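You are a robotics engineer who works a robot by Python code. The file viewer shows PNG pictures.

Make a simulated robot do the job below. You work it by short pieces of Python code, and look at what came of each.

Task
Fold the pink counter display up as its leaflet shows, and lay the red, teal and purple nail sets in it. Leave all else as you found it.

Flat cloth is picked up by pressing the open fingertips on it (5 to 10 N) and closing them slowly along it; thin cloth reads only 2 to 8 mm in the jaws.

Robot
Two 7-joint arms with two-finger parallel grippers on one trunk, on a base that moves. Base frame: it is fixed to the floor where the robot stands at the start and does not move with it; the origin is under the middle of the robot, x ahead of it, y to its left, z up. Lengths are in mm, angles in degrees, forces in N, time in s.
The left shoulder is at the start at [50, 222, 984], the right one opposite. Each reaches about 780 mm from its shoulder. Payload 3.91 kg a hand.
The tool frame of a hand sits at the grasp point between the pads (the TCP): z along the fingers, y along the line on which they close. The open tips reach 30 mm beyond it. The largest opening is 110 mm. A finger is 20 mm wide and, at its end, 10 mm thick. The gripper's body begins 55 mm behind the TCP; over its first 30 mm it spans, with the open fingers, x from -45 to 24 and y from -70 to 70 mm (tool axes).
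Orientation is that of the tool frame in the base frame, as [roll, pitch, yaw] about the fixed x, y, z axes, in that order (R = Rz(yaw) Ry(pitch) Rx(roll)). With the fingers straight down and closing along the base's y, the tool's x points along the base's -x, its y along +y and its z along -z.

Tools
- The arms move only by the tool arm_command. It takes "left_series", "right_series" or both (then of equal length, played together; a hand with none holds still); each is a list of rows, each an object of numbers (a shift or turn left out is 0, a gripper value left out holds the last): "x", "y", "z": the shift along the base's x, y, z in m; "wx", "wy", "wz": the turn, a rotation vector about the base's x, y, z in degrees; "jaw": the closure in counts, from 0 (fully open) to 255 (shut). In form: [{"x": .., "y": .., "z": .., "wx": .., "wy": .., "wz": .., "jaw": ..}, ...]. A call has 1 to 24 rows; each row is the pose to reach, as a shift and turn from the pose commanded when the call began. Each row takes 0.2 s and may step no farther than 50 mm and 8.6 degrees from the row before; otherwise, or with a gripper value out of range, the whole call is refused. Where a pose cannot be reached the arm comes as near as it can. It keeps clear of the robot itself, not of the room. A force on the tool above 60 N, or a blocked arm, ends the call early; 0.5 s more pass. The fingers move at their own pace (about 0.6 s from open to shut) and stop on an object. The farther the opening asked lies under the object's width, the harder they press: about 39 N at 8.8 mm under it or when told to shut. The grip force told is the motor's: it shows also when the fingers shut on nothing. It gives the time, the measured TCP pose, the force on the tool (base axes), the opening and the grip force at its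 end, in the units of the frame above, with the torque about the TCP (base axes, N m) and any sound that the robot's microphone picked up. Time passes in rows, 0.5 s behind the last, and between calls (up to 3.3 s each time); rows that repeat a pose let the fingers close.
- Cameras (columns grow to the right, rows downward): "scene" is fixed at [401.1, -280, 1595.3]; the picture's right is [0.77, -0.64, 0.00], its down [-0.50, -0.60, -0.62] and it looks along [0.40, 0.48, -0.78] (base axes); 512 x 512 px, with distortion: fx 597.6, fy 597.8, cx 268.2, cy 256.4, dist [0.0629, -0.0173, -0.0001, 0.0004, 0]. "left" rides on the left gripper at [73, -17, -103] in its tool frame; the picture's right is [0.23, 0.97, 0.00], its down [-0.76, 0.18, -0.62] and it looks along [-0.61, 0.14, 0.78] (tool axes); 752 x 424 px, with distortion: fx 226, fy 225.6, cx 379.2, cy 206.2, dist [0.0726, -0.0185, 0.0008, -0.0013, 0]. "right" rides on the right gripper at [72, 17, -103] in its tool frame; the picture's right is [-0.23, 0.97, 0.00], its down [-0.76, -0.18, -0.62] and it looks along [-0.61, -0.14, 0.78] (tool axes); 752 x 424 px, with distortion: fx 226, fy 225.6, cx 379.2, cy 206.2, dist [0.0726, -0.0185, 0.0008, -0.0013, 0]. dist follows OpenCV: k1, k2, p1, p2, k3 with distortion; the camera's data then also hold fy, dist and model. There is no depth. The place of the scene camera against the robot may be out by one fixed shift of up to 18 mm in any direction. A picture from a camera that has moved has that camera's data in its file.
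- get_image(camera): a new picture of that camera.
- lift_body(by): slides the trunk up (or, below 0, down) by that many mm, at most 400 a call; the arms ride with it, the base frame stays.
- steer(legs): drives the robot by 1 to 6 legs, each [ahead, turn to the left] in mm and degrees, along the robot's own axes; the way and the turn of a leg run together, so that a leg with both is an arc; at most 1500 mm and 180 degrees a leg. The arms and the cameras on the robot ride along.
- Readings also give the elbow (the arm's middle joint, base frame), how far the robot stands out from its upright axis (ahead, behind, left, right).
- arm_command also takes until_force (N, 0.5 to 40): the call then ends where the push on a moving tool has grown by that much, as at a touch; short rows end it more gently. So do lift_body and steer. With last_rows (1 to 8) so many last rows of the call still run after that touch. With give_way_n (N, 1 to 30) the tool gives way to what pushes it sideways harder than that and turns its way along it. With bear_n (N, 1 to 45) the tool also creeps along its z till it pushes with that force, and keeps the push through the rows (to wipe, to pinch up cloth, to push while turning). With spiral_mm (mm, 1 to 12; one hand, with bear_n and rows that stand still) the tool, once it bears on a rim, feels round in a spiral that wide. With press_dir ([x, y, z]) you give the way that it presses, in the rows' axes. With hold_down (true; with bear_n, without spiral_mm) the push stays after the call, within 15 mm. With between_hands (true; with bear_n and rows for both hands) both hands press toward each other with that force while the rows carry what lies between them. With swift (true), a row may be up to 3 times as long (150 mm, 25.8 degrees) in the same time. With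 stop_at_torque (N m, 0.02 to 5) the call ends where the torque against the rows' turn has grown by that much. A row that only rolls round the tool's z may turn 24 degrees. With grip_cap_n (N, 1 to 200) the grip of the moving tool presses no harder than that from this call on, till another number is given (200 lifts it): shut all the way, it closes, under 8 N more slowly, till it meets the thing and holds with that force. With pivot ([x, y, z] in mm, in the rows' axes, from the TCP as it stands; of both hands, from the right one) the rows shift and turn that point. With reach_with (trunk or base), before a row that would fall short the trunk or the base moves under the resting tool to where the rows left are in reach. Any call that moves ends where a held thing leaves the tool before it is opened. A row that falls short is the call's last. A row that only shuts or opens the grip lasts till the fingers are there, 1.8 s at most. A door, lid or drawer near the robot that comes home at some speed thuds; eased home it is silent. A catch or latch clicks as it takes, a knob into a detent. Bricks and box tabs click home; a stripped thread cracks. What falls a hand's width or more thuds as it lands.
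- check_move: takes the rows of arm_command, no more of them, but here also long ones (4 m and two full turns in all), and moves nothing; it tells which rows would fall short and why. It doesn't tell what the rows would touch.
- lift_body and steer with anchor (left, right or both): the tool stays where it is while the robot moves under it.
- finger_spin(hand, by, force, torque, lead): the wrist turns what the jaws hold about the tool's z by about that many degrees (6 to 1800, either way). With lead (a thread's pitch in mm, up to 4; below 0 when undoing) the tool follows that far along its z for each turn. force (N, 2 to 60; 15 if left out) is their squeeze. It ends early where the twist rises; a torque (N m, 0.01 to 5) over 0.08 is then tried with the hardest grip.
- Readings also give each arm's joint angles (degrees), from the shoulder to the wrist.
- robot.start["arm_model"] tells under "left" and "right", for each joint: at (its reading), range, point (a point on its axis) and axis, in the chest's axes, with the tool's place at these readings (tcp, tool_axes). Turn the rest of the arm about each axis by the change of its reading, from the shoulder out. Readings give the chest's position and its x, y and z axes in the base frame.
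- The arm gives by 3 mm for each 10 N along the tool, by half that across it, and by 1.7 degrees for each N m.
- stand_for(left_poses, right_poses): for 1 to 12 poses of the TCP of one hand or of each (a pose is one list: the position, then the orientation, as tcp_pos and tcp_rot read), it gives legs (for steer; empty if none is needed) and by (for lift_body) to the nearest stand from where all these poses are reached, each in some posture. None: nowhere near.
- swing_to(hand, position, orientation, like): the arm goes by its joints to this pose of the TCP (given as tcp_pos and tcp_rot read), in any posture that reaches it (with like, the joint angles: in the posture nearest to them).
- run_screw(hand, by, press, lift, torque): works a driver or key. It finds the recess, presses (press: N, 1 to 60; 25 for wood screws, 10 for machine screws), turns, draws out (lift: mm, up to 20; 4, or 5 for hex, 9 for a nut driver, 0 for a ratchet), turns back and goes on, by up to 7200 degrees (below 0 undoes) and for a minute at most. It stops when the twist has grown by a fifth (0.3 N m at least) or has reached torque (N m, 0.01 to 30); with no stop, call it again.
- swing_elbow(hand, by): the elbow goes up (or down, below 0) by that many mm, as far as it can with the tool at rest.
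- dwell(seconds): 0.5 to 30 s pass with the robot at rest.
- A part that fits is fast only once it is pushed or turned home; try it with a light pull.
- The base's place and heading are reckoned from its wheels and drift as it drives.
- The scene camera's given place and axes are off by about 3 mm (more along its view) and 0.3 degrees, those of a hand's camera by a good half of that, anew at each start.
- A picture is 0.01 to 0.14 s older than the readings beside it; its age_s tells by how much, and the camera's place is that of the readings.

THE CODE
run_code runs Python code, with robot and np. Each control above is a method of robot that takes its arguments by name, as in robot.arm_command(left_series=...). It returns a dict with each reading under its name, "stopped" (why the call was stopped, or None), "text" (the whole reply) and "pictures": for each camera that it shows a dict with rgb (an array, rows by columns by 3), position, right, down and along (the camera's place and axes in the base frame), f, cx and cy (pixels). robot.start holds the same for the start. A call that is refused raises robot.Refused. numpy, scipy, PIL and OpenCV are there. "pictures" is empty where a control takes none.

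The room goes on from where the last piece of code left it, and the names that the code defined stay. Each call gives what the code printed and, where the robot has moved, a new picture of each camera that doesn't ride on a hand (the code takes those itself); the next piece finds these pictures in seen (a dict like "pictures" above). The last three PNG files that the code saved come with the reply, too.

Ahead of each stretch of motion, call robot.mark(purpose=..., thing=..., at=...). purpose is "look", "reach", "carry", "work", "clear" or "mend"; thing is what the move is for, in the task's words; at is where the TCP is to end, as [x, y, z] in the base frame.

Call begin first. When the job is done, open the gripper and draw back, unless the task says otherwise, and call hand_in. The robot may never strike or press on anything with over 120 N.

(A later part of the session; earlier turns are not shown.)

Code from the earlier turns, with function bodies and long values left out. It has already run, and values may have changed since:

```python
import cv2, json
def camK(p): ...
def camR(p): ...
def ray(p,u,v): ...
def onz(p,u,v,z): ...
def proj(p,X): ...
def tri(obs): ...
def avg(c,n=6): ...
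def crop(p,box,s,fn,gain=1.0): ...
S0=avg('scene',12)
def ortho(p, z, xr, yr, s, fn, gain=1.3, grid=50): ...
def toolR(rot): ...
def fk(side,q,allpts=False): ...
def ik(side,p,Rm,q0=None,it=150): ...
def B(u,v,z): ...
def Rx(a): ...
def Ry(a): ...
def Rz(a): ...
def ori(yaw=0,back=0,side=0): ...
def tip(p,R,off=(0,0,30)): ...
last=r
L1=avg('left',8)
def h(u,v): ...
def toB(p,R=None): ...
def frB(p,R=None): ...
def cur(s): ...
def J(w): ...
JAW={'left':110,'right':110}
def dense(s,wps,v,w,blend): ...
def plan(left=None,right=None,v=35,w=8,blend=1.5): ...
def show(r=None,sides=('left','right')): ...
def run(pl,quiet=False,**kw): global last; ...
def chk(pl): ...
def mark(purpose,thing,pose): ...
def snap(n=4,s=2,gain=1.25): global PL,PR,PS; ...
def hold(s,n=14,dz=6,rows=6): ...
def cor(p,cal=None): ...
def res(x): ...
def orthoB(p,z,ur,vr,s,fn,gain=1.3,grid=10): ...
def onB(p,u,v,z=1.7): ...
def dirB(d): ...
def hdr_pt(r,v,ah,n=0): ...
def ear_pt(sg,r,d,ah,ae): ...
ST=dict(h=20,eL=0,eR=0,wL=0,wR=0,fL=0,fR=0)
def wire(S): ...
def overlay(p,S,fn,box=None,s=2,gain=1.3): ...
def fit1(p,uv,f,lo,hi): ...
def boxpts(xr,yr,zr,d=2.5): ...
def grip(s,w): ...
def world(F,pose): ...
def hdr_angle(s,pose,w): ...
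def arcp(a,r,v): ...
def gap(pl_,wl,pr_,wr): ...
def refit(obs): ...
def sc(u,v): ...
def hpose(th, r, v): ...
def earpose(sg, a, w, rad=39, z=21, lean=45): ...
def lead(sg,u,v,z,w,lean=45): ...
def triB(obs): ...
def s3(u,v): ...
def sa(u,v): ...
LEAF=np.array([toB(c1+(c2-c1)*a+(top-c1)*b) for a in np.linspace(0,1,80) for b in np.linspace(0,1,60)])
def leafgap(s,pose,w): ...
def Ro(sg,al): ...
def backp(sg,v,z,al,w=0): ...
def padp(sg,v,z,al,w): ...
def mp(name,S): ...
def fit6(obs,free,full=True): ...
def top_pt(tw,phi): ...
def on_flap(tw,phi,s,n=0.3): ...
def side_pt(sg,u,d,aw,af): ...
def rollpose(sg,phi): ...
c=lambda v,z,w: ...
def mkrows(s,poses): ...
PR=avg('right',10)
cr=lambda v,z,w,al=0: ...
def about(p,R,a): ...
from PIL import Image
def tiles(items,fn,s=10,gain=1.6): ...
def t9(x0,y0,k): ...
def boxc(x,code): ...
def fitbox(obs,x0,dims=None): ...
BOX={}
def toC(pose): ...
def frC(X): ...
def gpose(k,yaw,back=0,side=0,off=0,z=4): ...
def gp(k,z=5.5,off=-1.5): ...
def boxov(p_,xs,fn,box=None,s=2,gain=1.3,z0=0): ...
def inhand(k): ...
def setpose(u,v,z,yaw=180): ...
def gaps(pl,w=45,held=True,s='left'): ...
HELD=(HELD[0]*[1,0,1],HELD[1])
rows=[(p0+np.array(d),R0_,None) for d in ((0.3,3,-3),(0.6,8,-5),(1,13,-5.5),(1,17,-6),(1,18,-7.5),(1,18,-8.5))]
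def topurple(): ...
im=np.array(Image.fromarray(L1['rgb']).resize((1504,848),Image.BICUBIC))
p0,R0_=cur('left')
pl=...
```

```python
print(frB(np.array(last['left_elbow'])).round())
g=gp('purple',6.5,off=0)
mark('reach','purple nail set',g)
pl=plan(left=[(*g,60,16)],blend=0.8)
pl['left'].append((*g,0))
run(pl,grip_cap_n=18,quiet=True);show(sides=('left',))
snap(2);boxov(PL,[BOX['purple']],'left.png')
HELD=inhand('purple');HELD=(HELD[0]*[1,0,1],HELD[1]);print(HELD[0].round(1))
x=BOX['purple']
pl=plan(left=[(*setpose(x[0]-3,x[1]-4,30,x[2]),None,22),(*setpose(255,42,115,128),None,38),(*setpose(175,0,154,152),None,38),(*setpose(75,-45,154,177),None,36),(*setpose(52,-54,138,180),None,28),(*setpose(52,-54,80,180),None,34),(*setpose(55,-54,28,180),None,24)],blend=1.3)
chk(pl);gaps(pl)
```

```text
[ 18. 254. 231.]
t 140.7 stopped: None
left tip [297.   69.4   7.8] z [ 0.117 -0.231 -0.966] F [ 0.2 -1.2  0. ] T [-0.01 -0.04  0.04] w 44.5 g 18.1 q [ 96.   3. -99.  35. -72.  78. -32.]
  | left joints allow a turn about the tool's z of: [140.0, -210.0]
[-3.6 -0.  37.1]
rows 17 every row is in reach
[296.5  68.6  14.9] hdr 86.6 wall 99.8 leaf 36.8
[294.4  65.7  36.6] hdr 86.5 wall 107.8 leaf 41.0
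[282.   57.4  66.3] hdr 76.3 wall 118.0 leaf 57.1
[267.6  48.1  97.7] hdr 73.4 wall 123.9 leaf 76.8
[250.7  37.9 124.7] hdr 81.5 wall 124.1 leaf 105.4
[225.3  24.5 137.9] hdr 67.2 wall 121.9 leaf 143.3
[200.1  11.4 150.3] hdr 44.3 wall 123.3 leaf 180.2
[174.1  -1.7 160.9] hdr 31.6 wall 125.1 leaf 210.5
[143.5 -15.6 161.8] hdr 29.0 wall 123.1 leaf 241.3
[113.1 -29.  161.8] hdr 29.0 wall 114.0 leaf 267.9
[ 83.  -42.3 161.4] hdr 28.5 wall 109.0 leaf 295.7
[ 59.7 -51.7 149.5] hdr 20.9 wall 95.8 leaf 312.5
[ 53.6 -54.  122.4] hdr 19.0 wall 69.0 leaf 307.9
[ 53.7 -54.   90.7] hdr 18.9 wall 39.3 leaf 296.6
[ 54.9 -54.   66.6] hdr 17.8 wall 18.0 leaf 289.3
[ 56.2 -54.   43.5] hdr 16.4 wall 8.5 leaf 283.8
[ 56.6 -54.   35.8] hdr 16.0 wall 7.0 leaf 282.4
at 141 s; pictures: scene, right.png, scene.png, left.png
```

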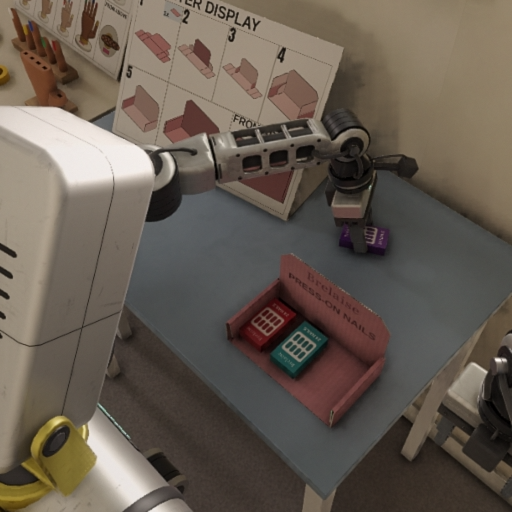

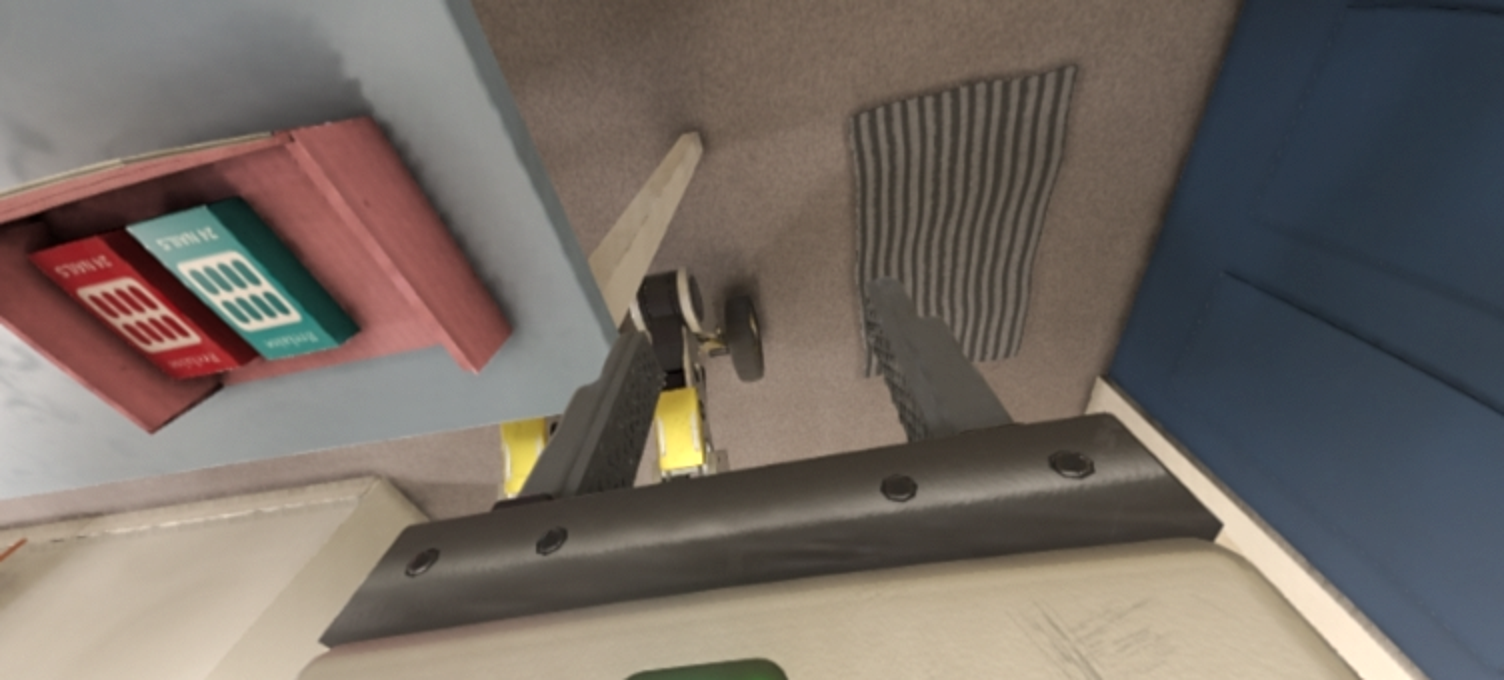

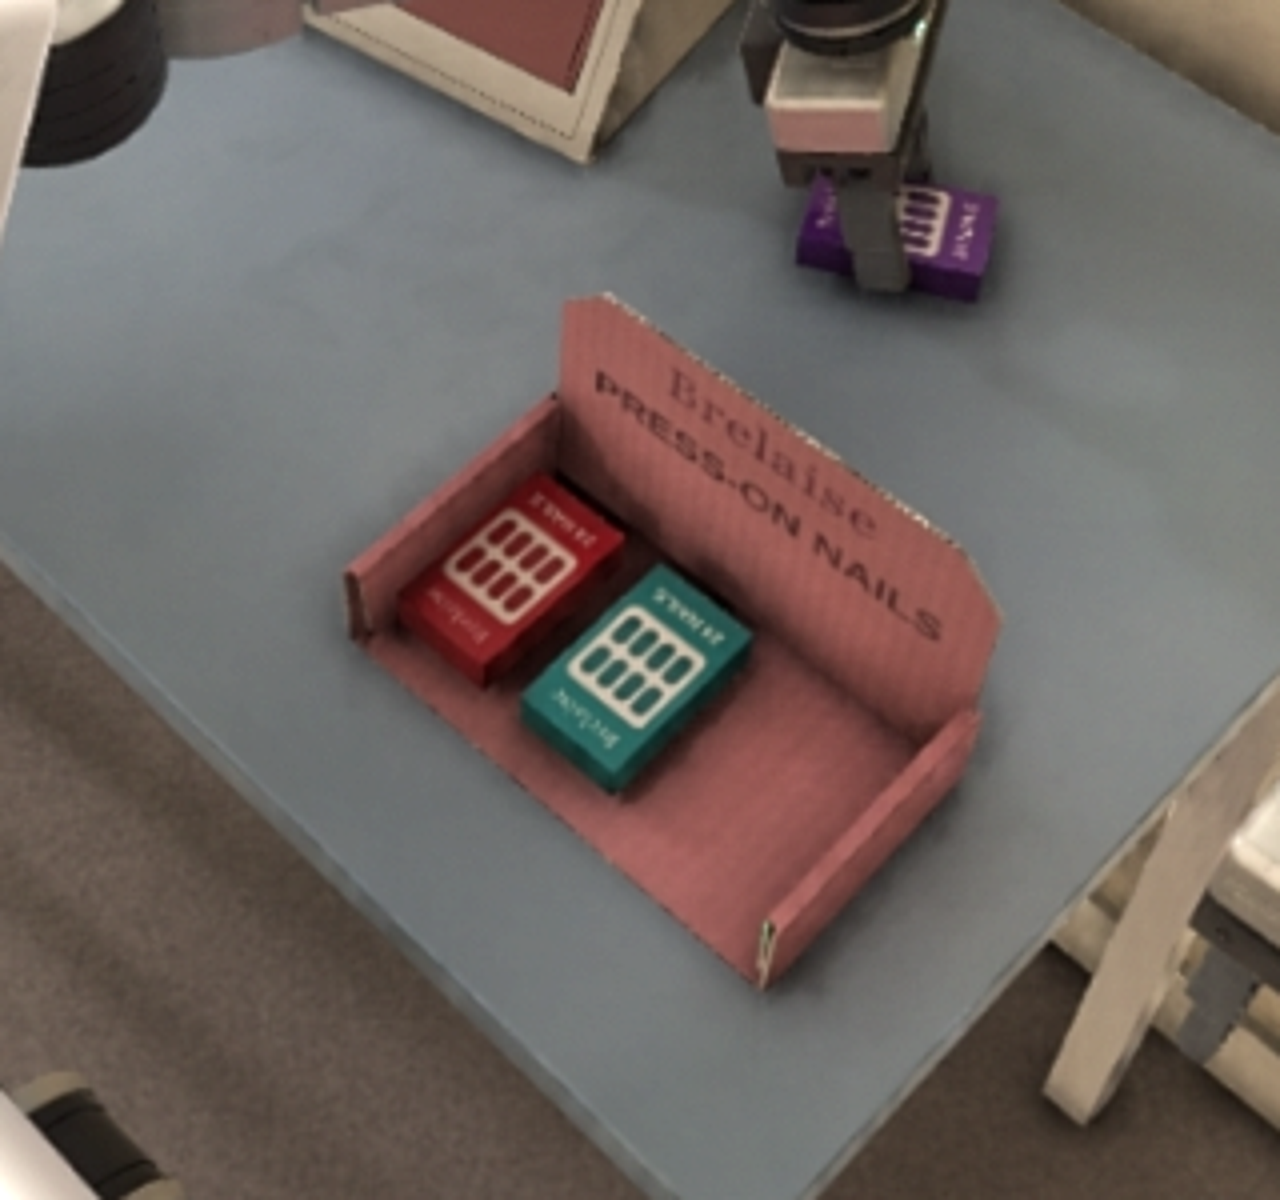

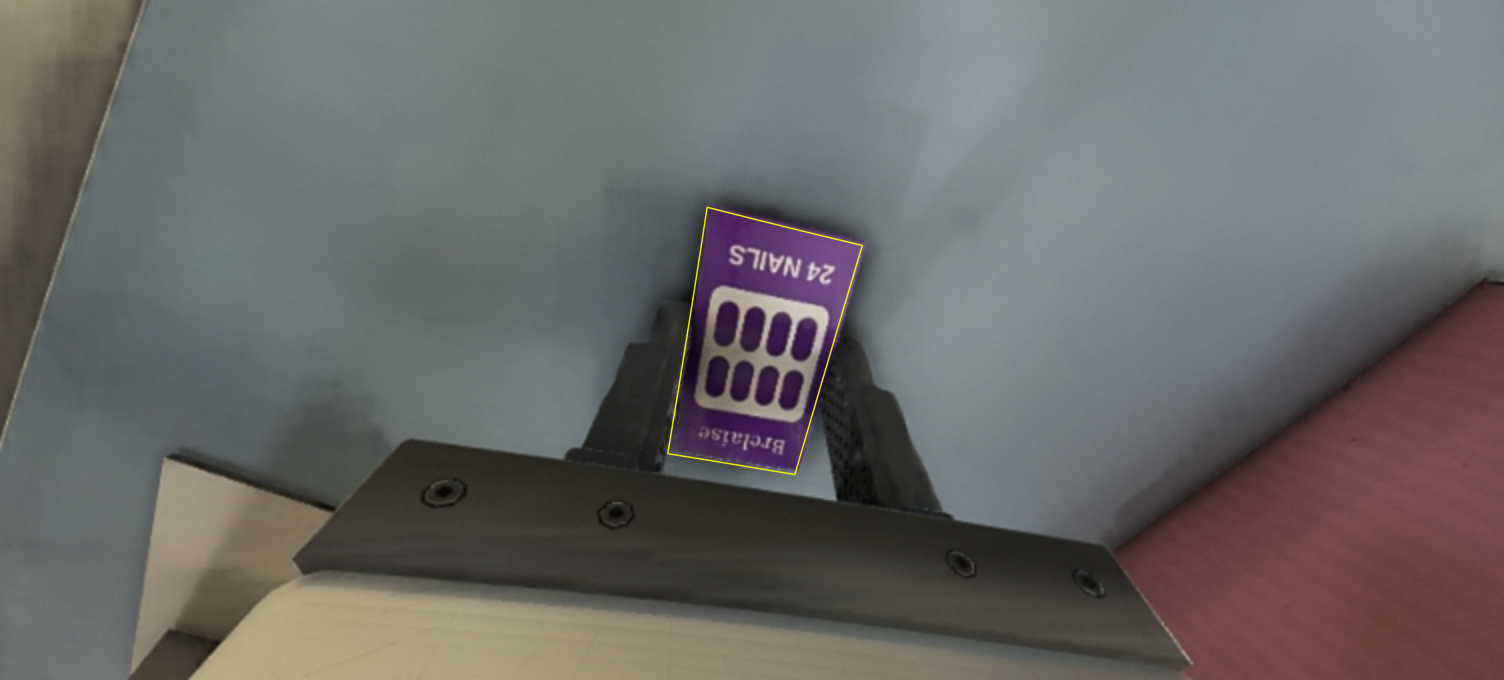

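```python
pl=plan(left=[(*setpose(x[0]-3,x[1]-4,30,x[2]),None,22),(*setpose(255,42,115,128),None,38),(*setpose(175,0,156,152),None,38),(*setpose(68,-46,156,178),None,36),(*setpose(49,-53,138,180),None,26),(*setpose(51,-53,80,180),None,34),(*setpose(55,-53,28,180),None,24)],blend=1.3)
mark('carry','purple nail set',setpose(55,-54,2))
run(pl,quiet=True);show(sides=('left',));print((pl['left'][-1][0]+pl['left'][-1][1]@[0,0,30]).round(1))
snap(2)
```

```text
t 144.4 stopped: None
left tip [ 58.1 -53.7  35. ] z [ 0.254  0.001 -0.967] F [ 0.3 -0.1  0.6] T [-0.   -0.01  0.01] w 44.5 g 17.9 q [ 124.   -5. -111.   93.  -70.   68.   92.]
  | left joints allow a turn about the tool's z of: [260.0, -90.0]
[ 56.6 -53.   35.8]
at 144 s; pictures: scene, left.png, right.png, scene.png
```

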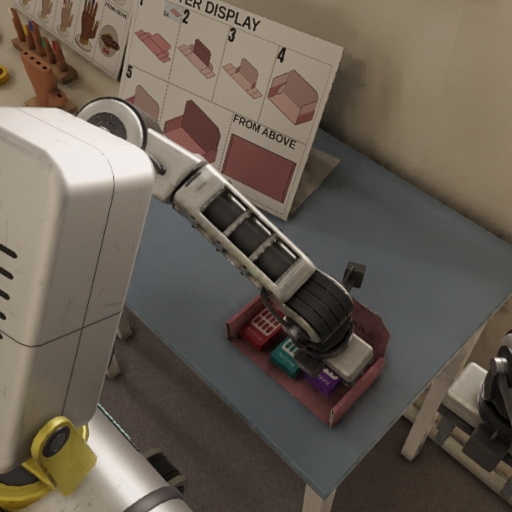

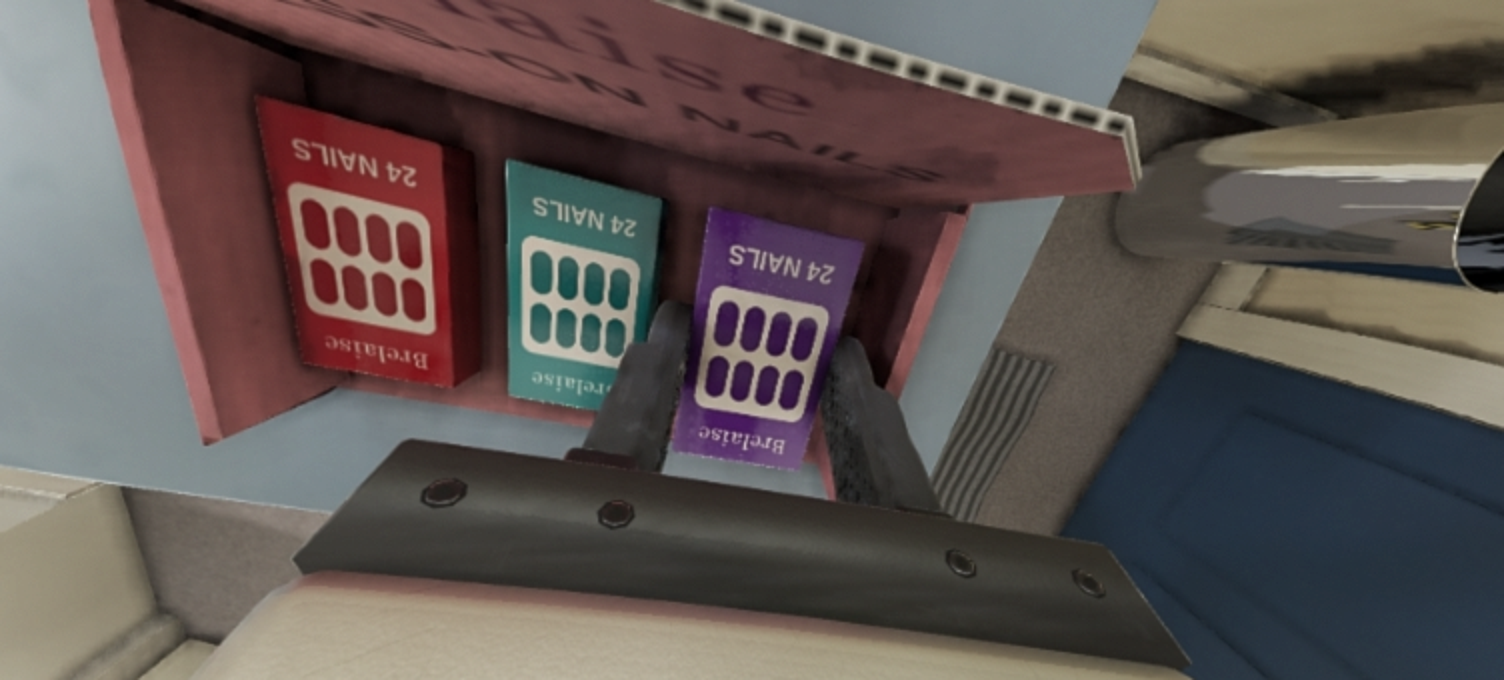

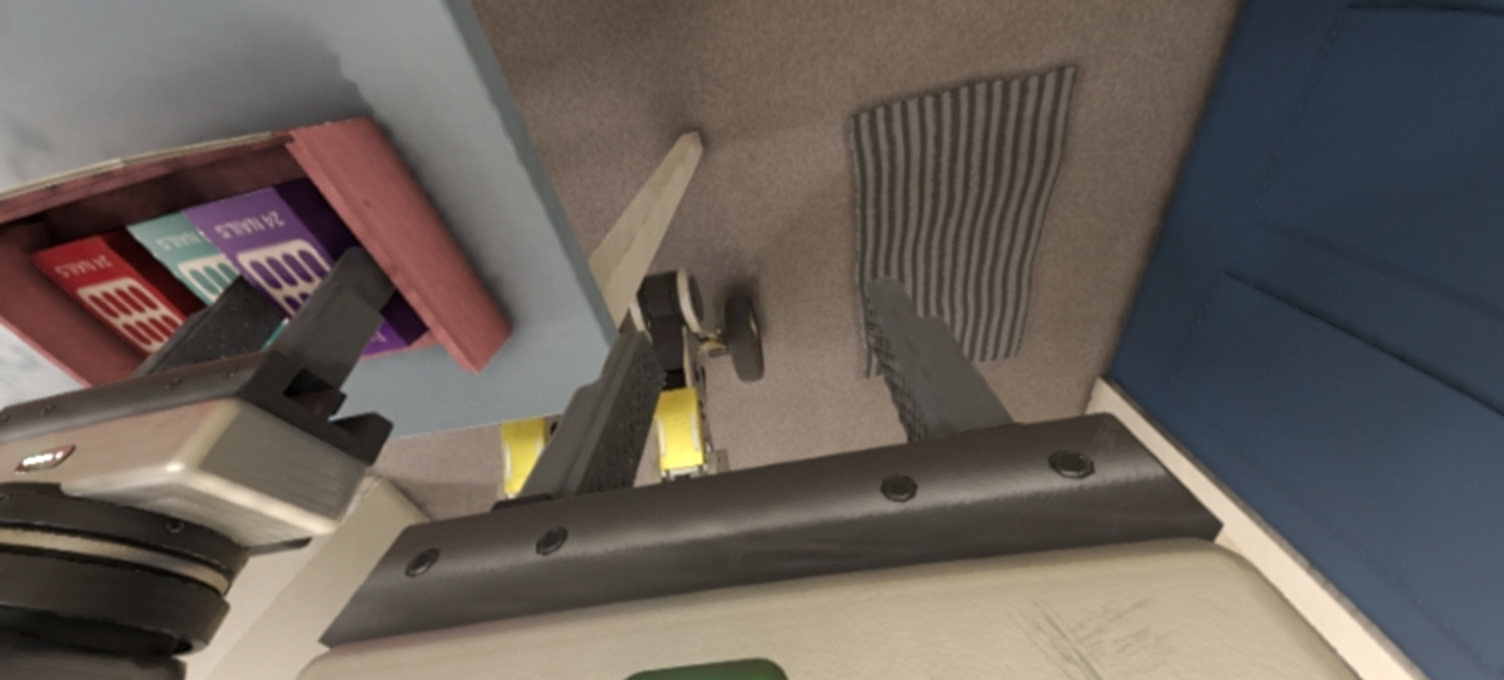

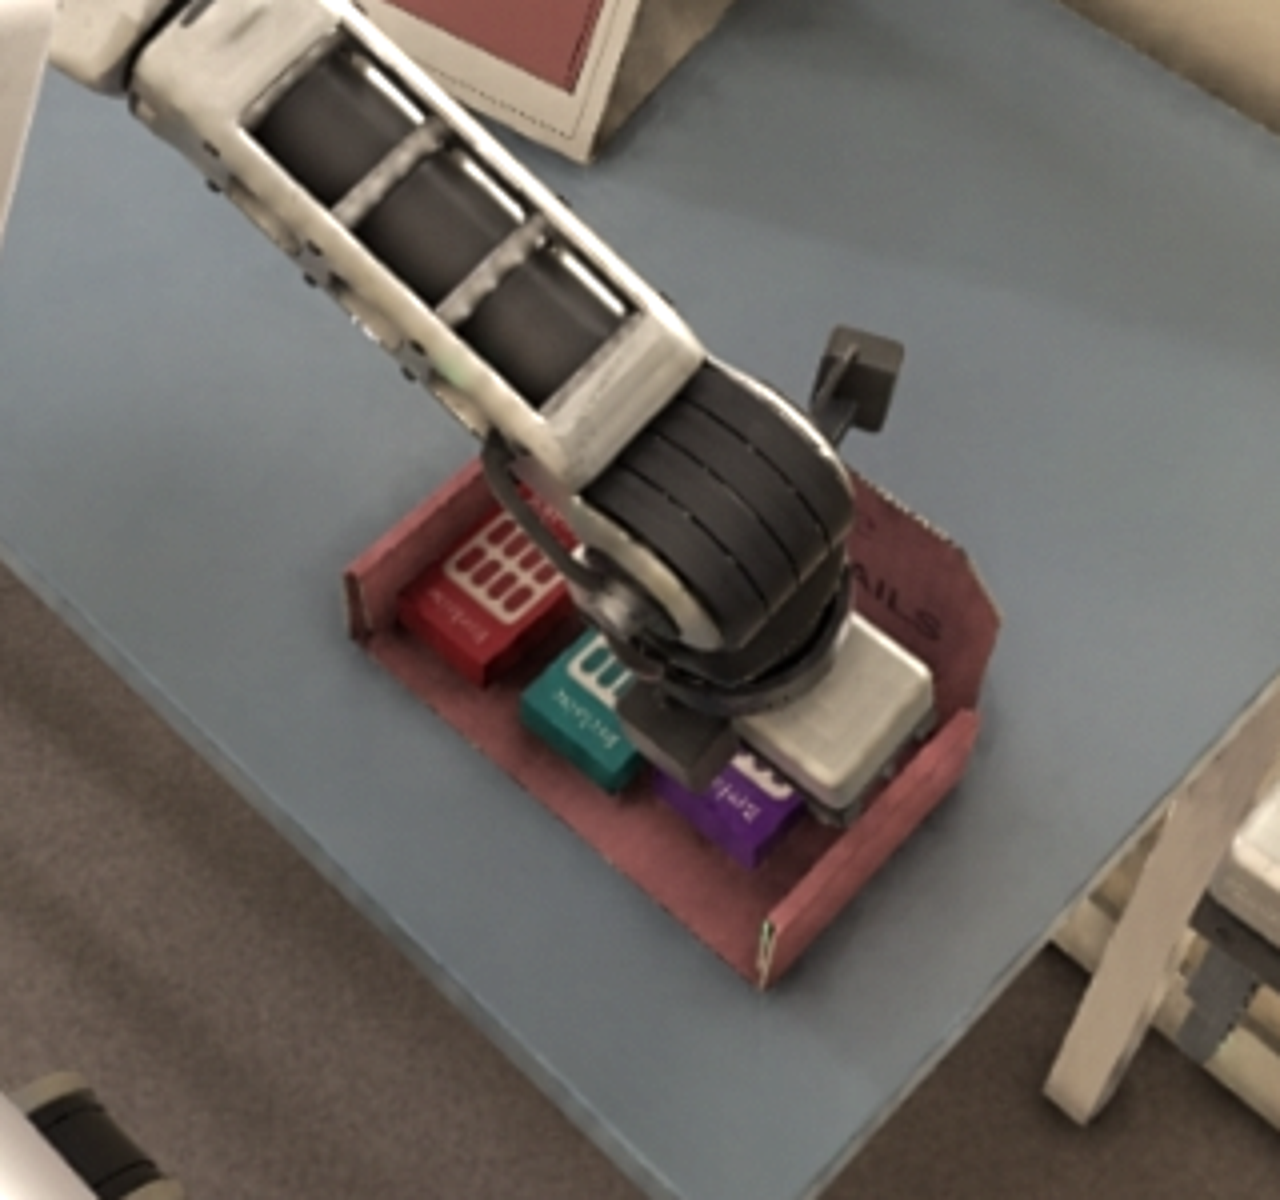

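```python
for nm,uv,z in (('Rfoot',(898,208),1.7),('Rtop in',(947,211),47),('Rtop in',(886,390),47),('teal',(506,159),20.7),('teal',(661,198),20.7),('teal',(510,394),20.7),('purple',(709,208),46.2),('purple',(864,242),46.2),('purple',(798,470),46.2),('purple',(672,451),46.2)):
    print(nm,onB(PL,*h(*uv),z).round(1))
```

```text
Rfoot [110.9 -97.7   1.7]
Rtop in [109.3 -96.4  47. ]
Rtop in [ 55.5 -97.4  47. ]
teal [95.4 29.8 20.7]
teal [ 95.7 -15.6  20.7]
teal [18.8 29.2 20.7]
purple [ 96.3 -31.9  46.2]
purple [ 97.1 -76.4  46.2]
purple [ 20.4 -76.6  46.2]
purple [ 19.9 -32.4  46.2]
at 144 s; pictures: none, as the robot has not moved
```

```python
p0,R0_=cur('left')
pl=plan(left=[(p0+[-1.5,0.3,-21],R0_,None,10),(p0+[-1.5,0.3,-25.8],R0_,None,4)],blend=0.8)
mark('carry','purple nail set',pl['left'][-1])
run(pl,quiet=True,until_force=4);show(sides=('left',))
snap(2)
```

```text
t 146.0 stopped: None
left tip [ 55.7 -53.3  10.3] z [ 0.254  0.002 -0.967] F [-0.7 -0.2 -0.1] T [-0.01  0.02  0.  ] w 44.5 g 17.5 q [ 122.   -6. -113.   94.  -72.   65.   94.]
  | left joints allow a turn about the tool's z of: [270.0, -90.0]
at 146 s; pictures: scene, left.png, right.png, scene.png
```

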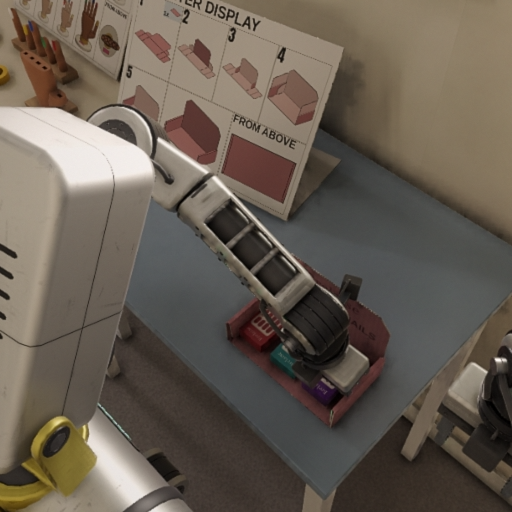

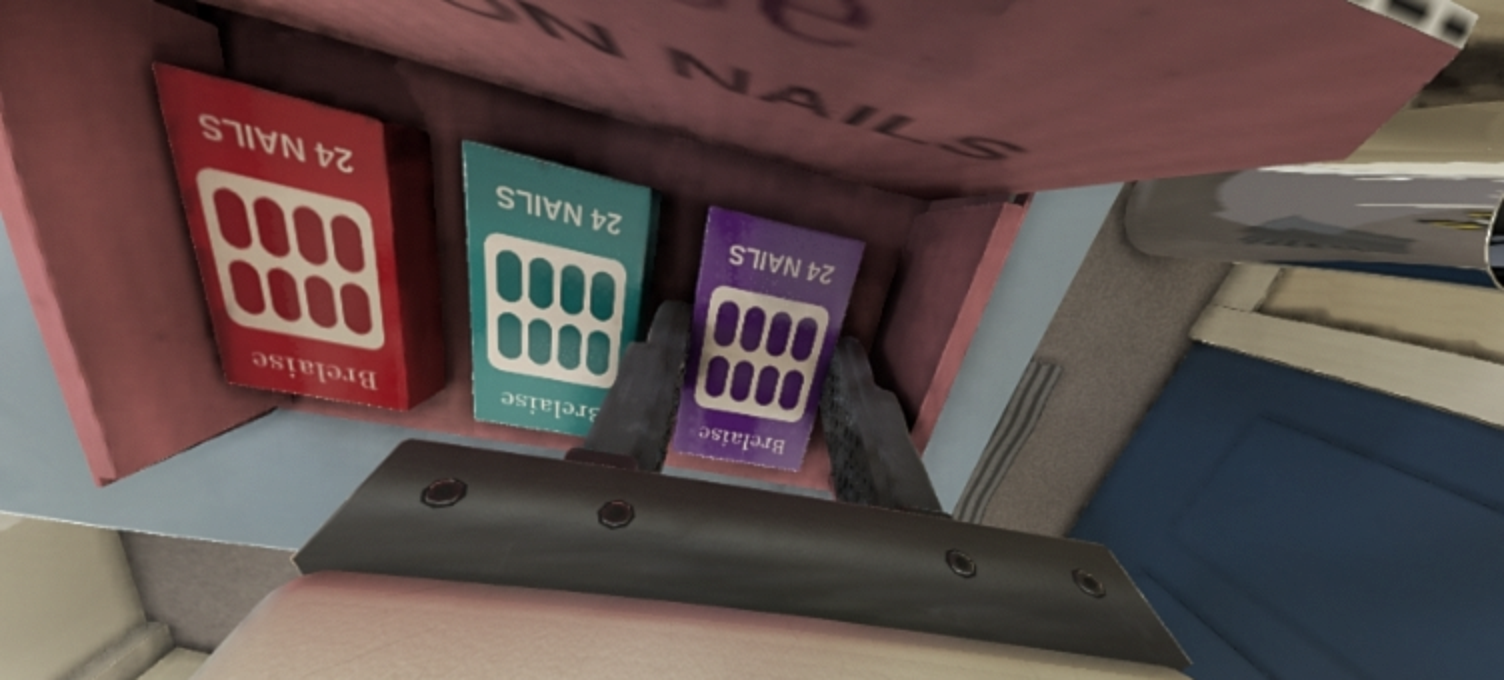

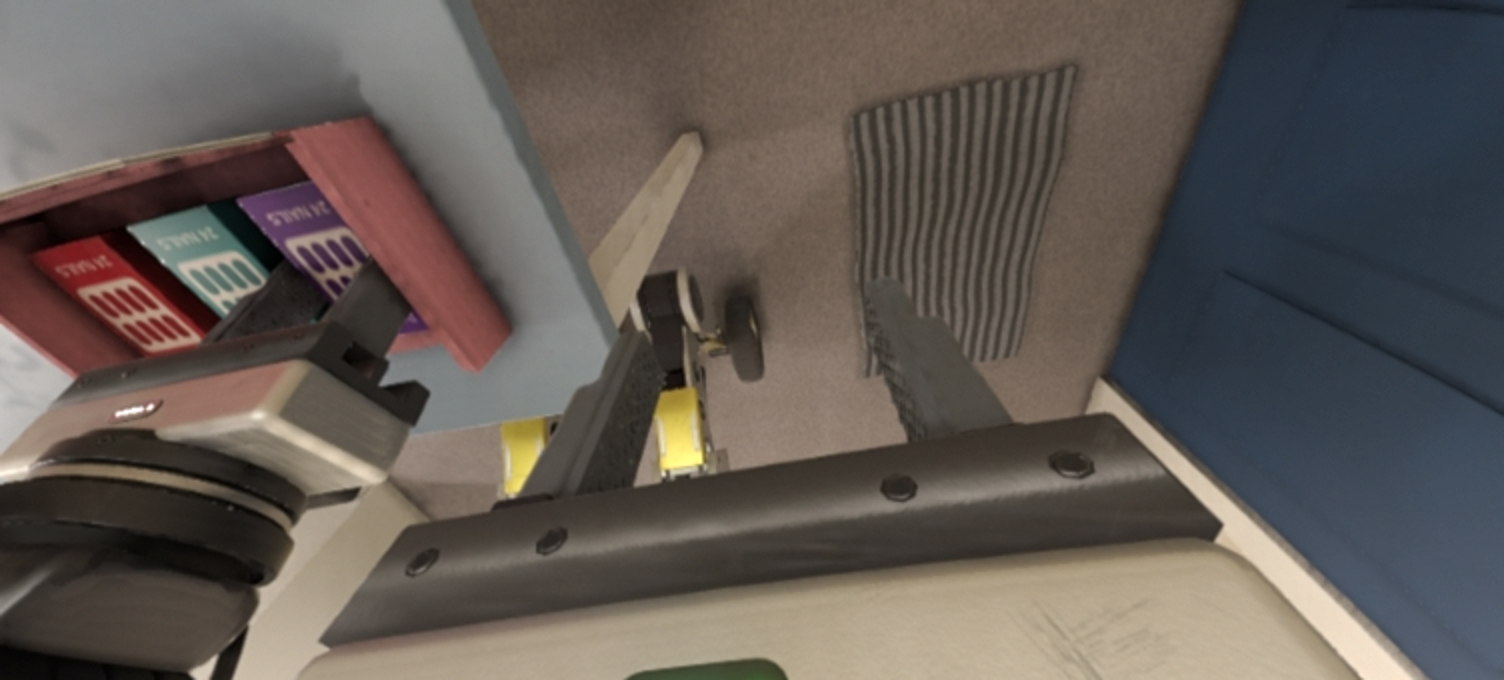

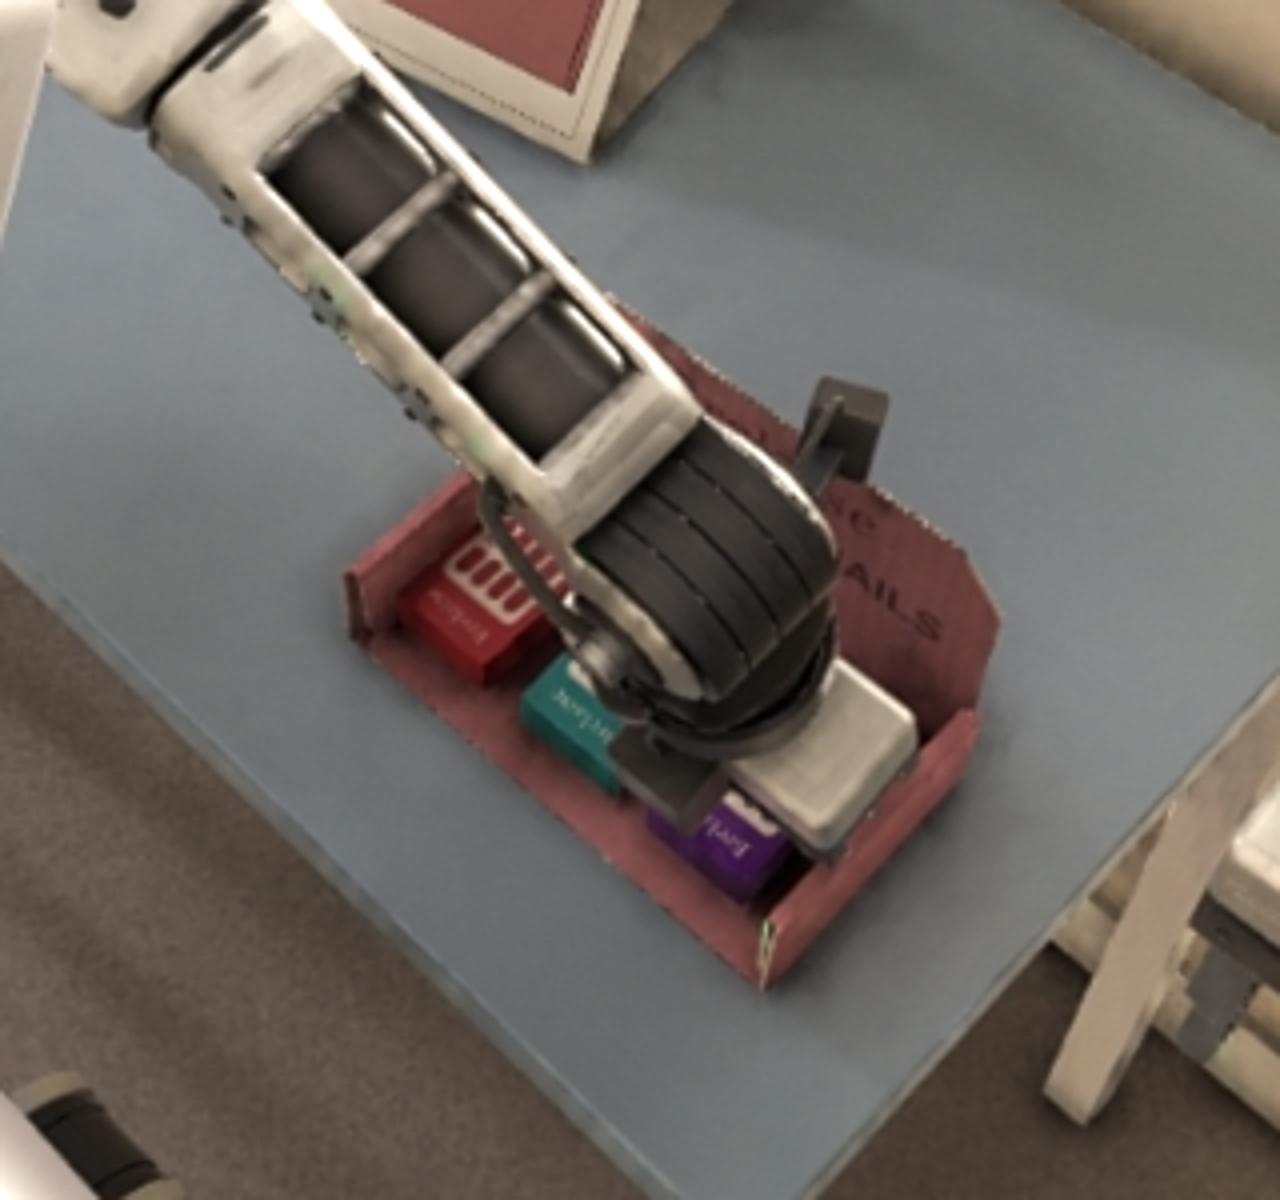

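```python
p0,R0_=cur('left');END=tip((25,130,175),ori(180,-15))
mark('clear','purple nail set',END)
run({'left':[(p0-[0,0,0.7],R0_,49)]},quiet=True);show(sides=('left',))
if last['left_grip_width']>47 and not last['stopped']:
    p1,R1_=cur('left')
    pl=plan(left=[(p1+[-1,0,22],R1_,49,14),(p1+[-8,3,70],R1_,49,28),(*END,80,38)],blend=1.4)
    run(pl)
snap(6)
```

```text
t 146.8 stopped: None
left tip [ 55.9 -53.4  10.2] z [ 0.255  0.002 -0.967] F [-1.  -0.8 -0.3] T [-0.   -0.02  0.  ] w 50.2 g 0.0 q [ 122.   -6. -113.   94.  -72.   65.   94.]
  | left joints allow a turn about the tool's z of: [270.0, -90.0]
t 149.5 stopped: None
left tip [ 25.7 130.8 173.1] z [ 0.262  0.004 -0.965] F [ 0.3 -0.5  0.7] T [ 0.01  0.03 -0.01] w 81.0 g 0.1 q [ 141.   33. -104.  115.  -60.   85.   79.]
right tip [  30.8 -265.5  122.9] z [-0.009 -0.002 -1.   ] F [-0.6 -0.   0.3] T [ 0.01 -0.01 -0.01] w 70.4 g 0.1 q [121.  66. -96. 110. -70. 107.  44.]
  | left joints allow a turn about the tool's z of: [260.0, -110.0]
at 150 s; pictures: scene, left.png, right.png, scene.png
```

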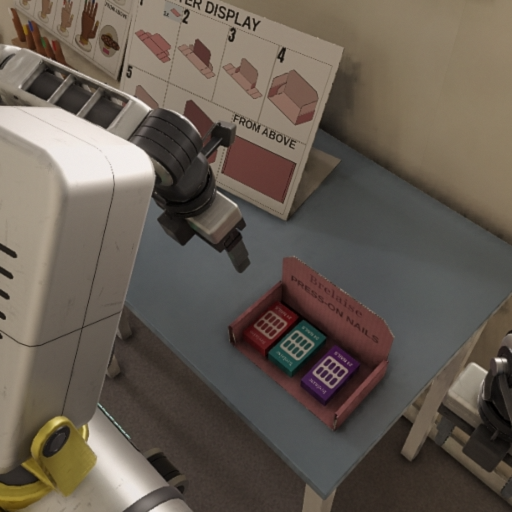

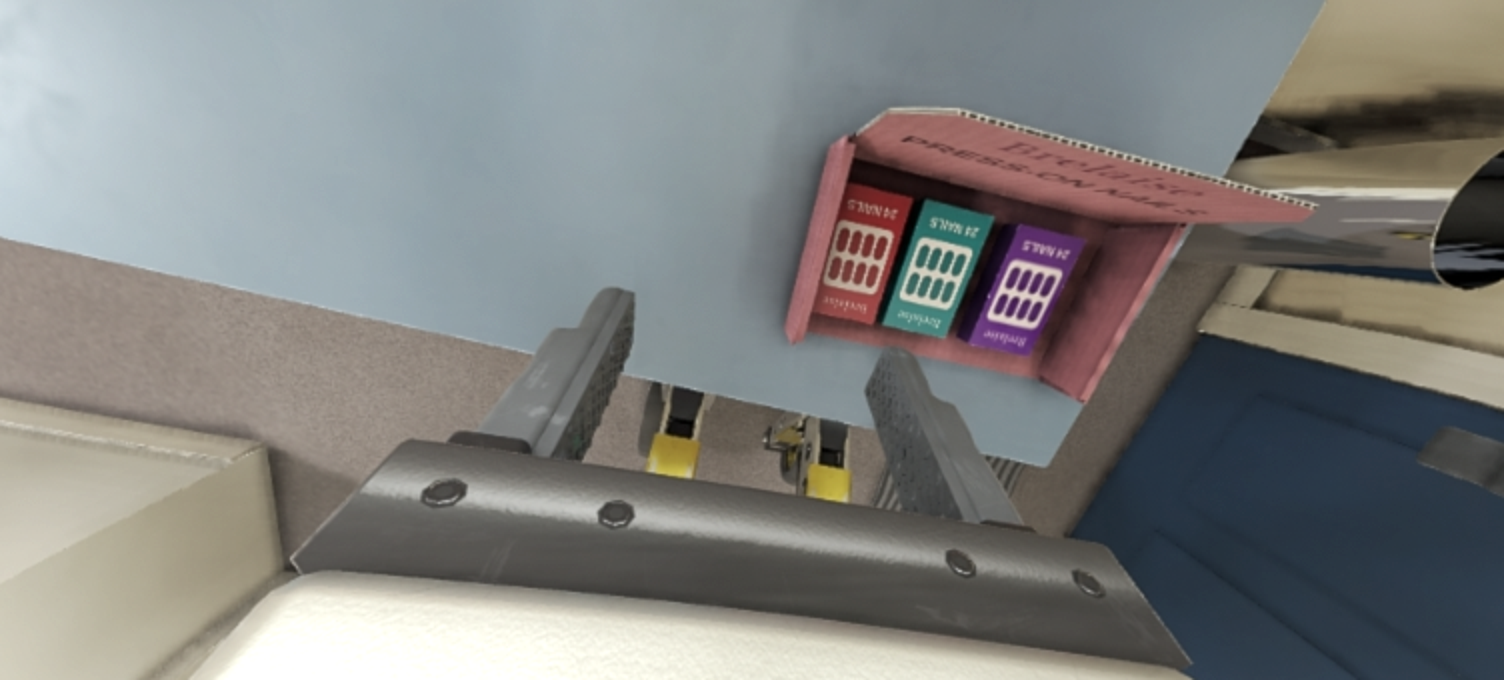

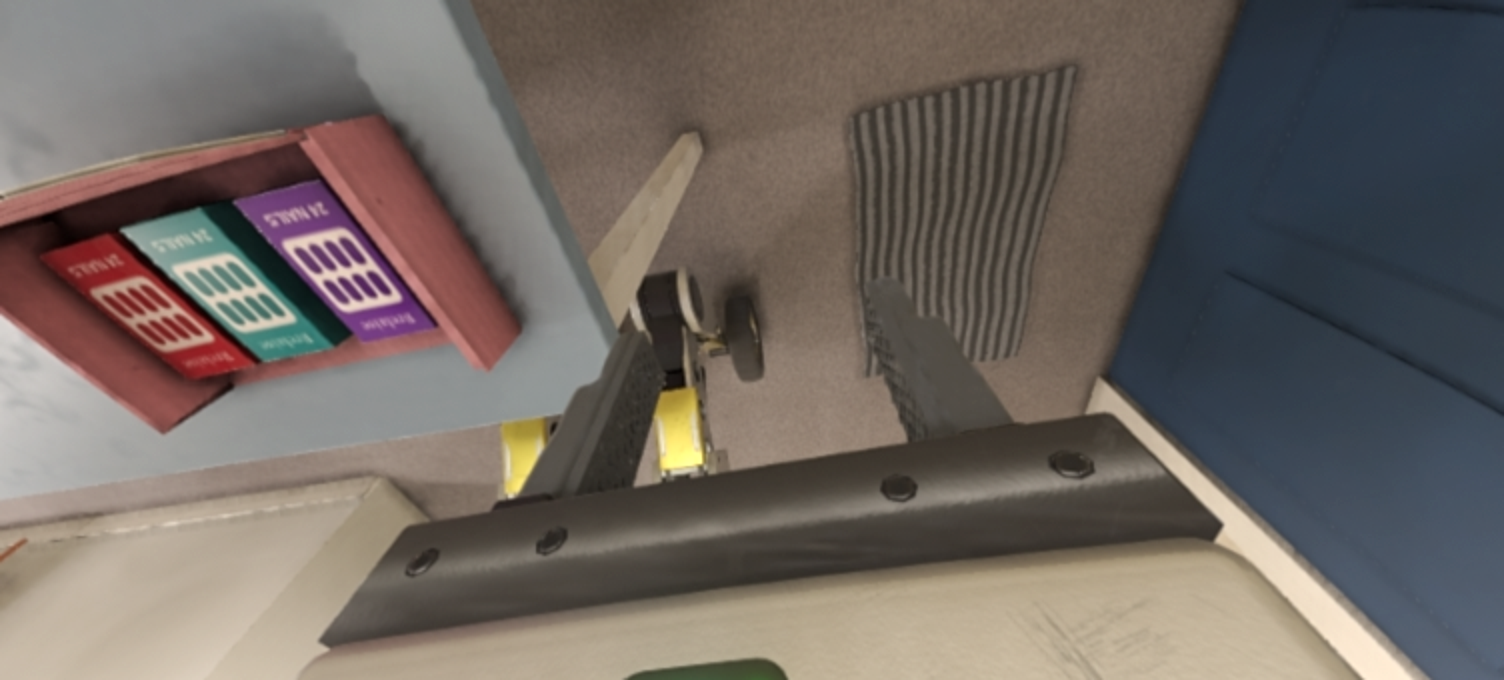

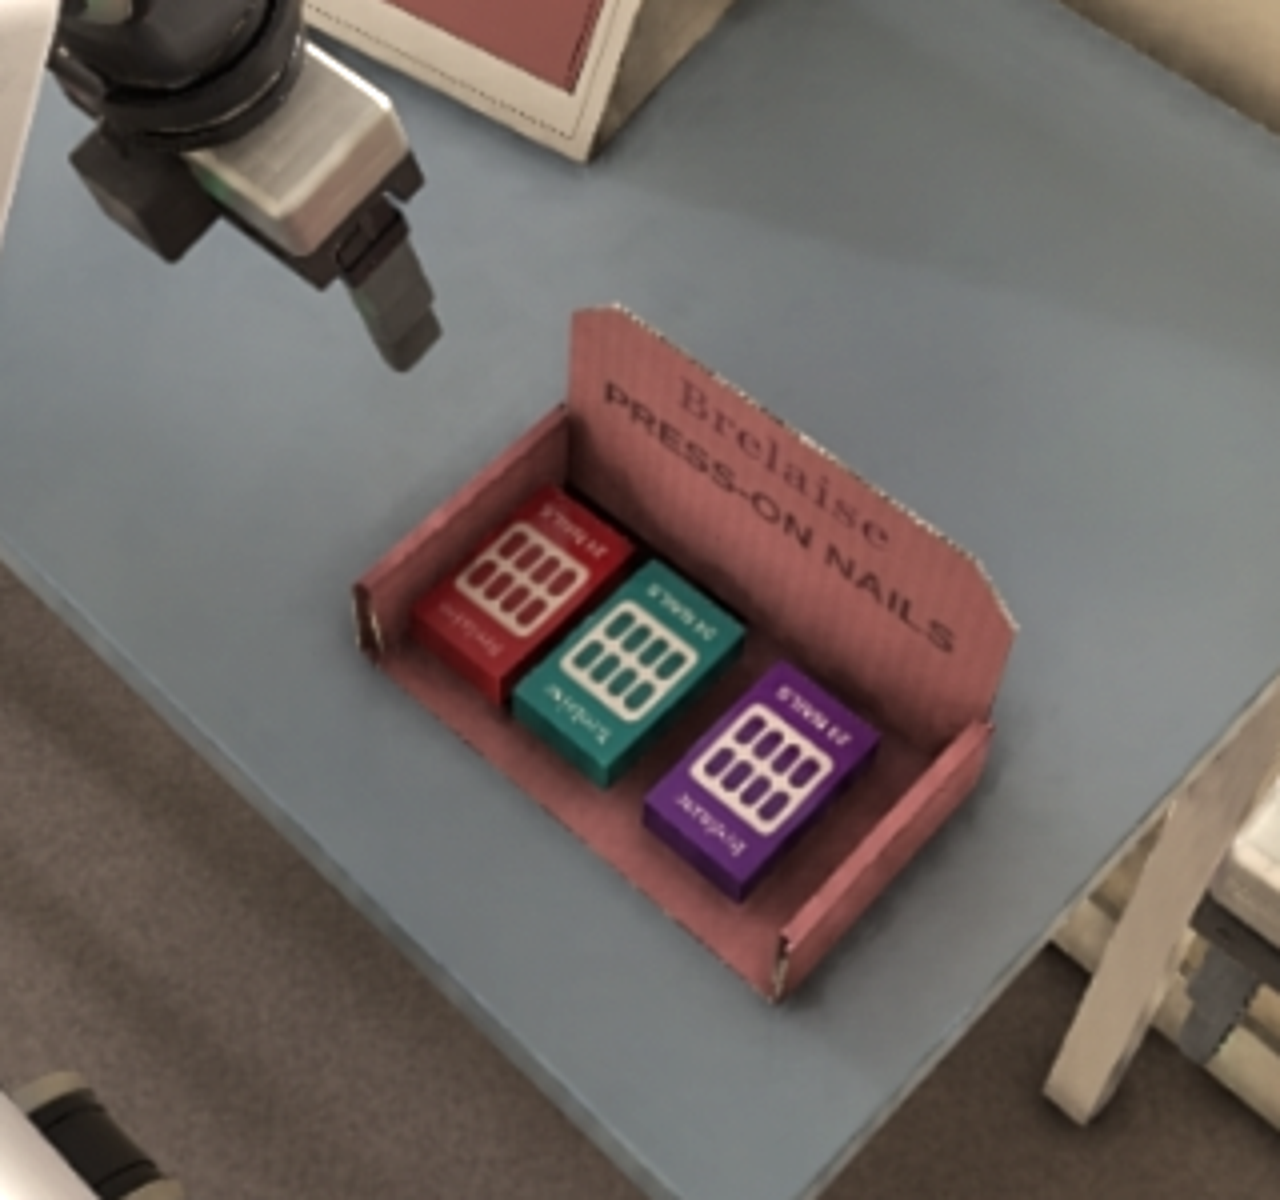

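```python
crop(PL,(380,45,670,215),5,'a.png',1.5)
tiles([(PS,(220,305,280,355)),(PS,(315,388,375,438))],'b.png',s=12,gain=1.9)
print('R top front',triB([(PS,sc(786,938)),(PR,h(488,370)),(PL,h(1086,402))]))
print('L top front',triB([(PS,sc(362,586)),(PR,h(163,433)),(PL,h(793,343))]))
print('R foot out',onB(PS,*sc(778,1001),0.8).round(1),onB(PR,*h(521,329),0.8).round(1))
print('L foot out',onB(PS,*sc(364,652),0.8).round(1),onB(PR,*h(233,386),0.8).round(1))
print('R foot in',onB(PL,*h(1040,376)).round(1),onB(PL,*h(1108,228)).round(1))
print('hdr top',triB([(PS,sc(614,303)),(PL,h(958,110))]),triB([(PS,sc(975,558)),(PL,h(1316,207))]))
print('hdr foot',onB(PR,*h(381,115),0.8).round(1))
A_=np.hstack([S0['rgb'][:230,:360],PS['rgb'][:230,:360]]);Image.fromarray(np.clip(A_*1.4,0,255).astype(np.uint8)).resize((1584,506),Image.BICUBIC).save('c.png')
```

```text
R top front (array([  -0.9, -106.1,   48.8]), [1.7, 2.4, 1.5])
L top front (array([-1.3, 94. , 48.2]), [1.5, 1.9, 1.7])
R foot out [  -0.7 -106.4    0.8] [  -3.3 -105.4    0.8]
L foot out [-2.  93.8  0.8] [-3.5 97.9  0.8]
R foot in [   2.8 -104.6    1.7] [107.  -99.4   1.7]
hdr top (array([112.6,  73.3, 125.9]), [0.6, 0.6]) (array([113.6, -83.2, 124.9]), [0.0, 0.0])
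hdr foot [ 109.2 -105.1    0.8]
at 150 s; pictures: a.png, b.png, c.png
```

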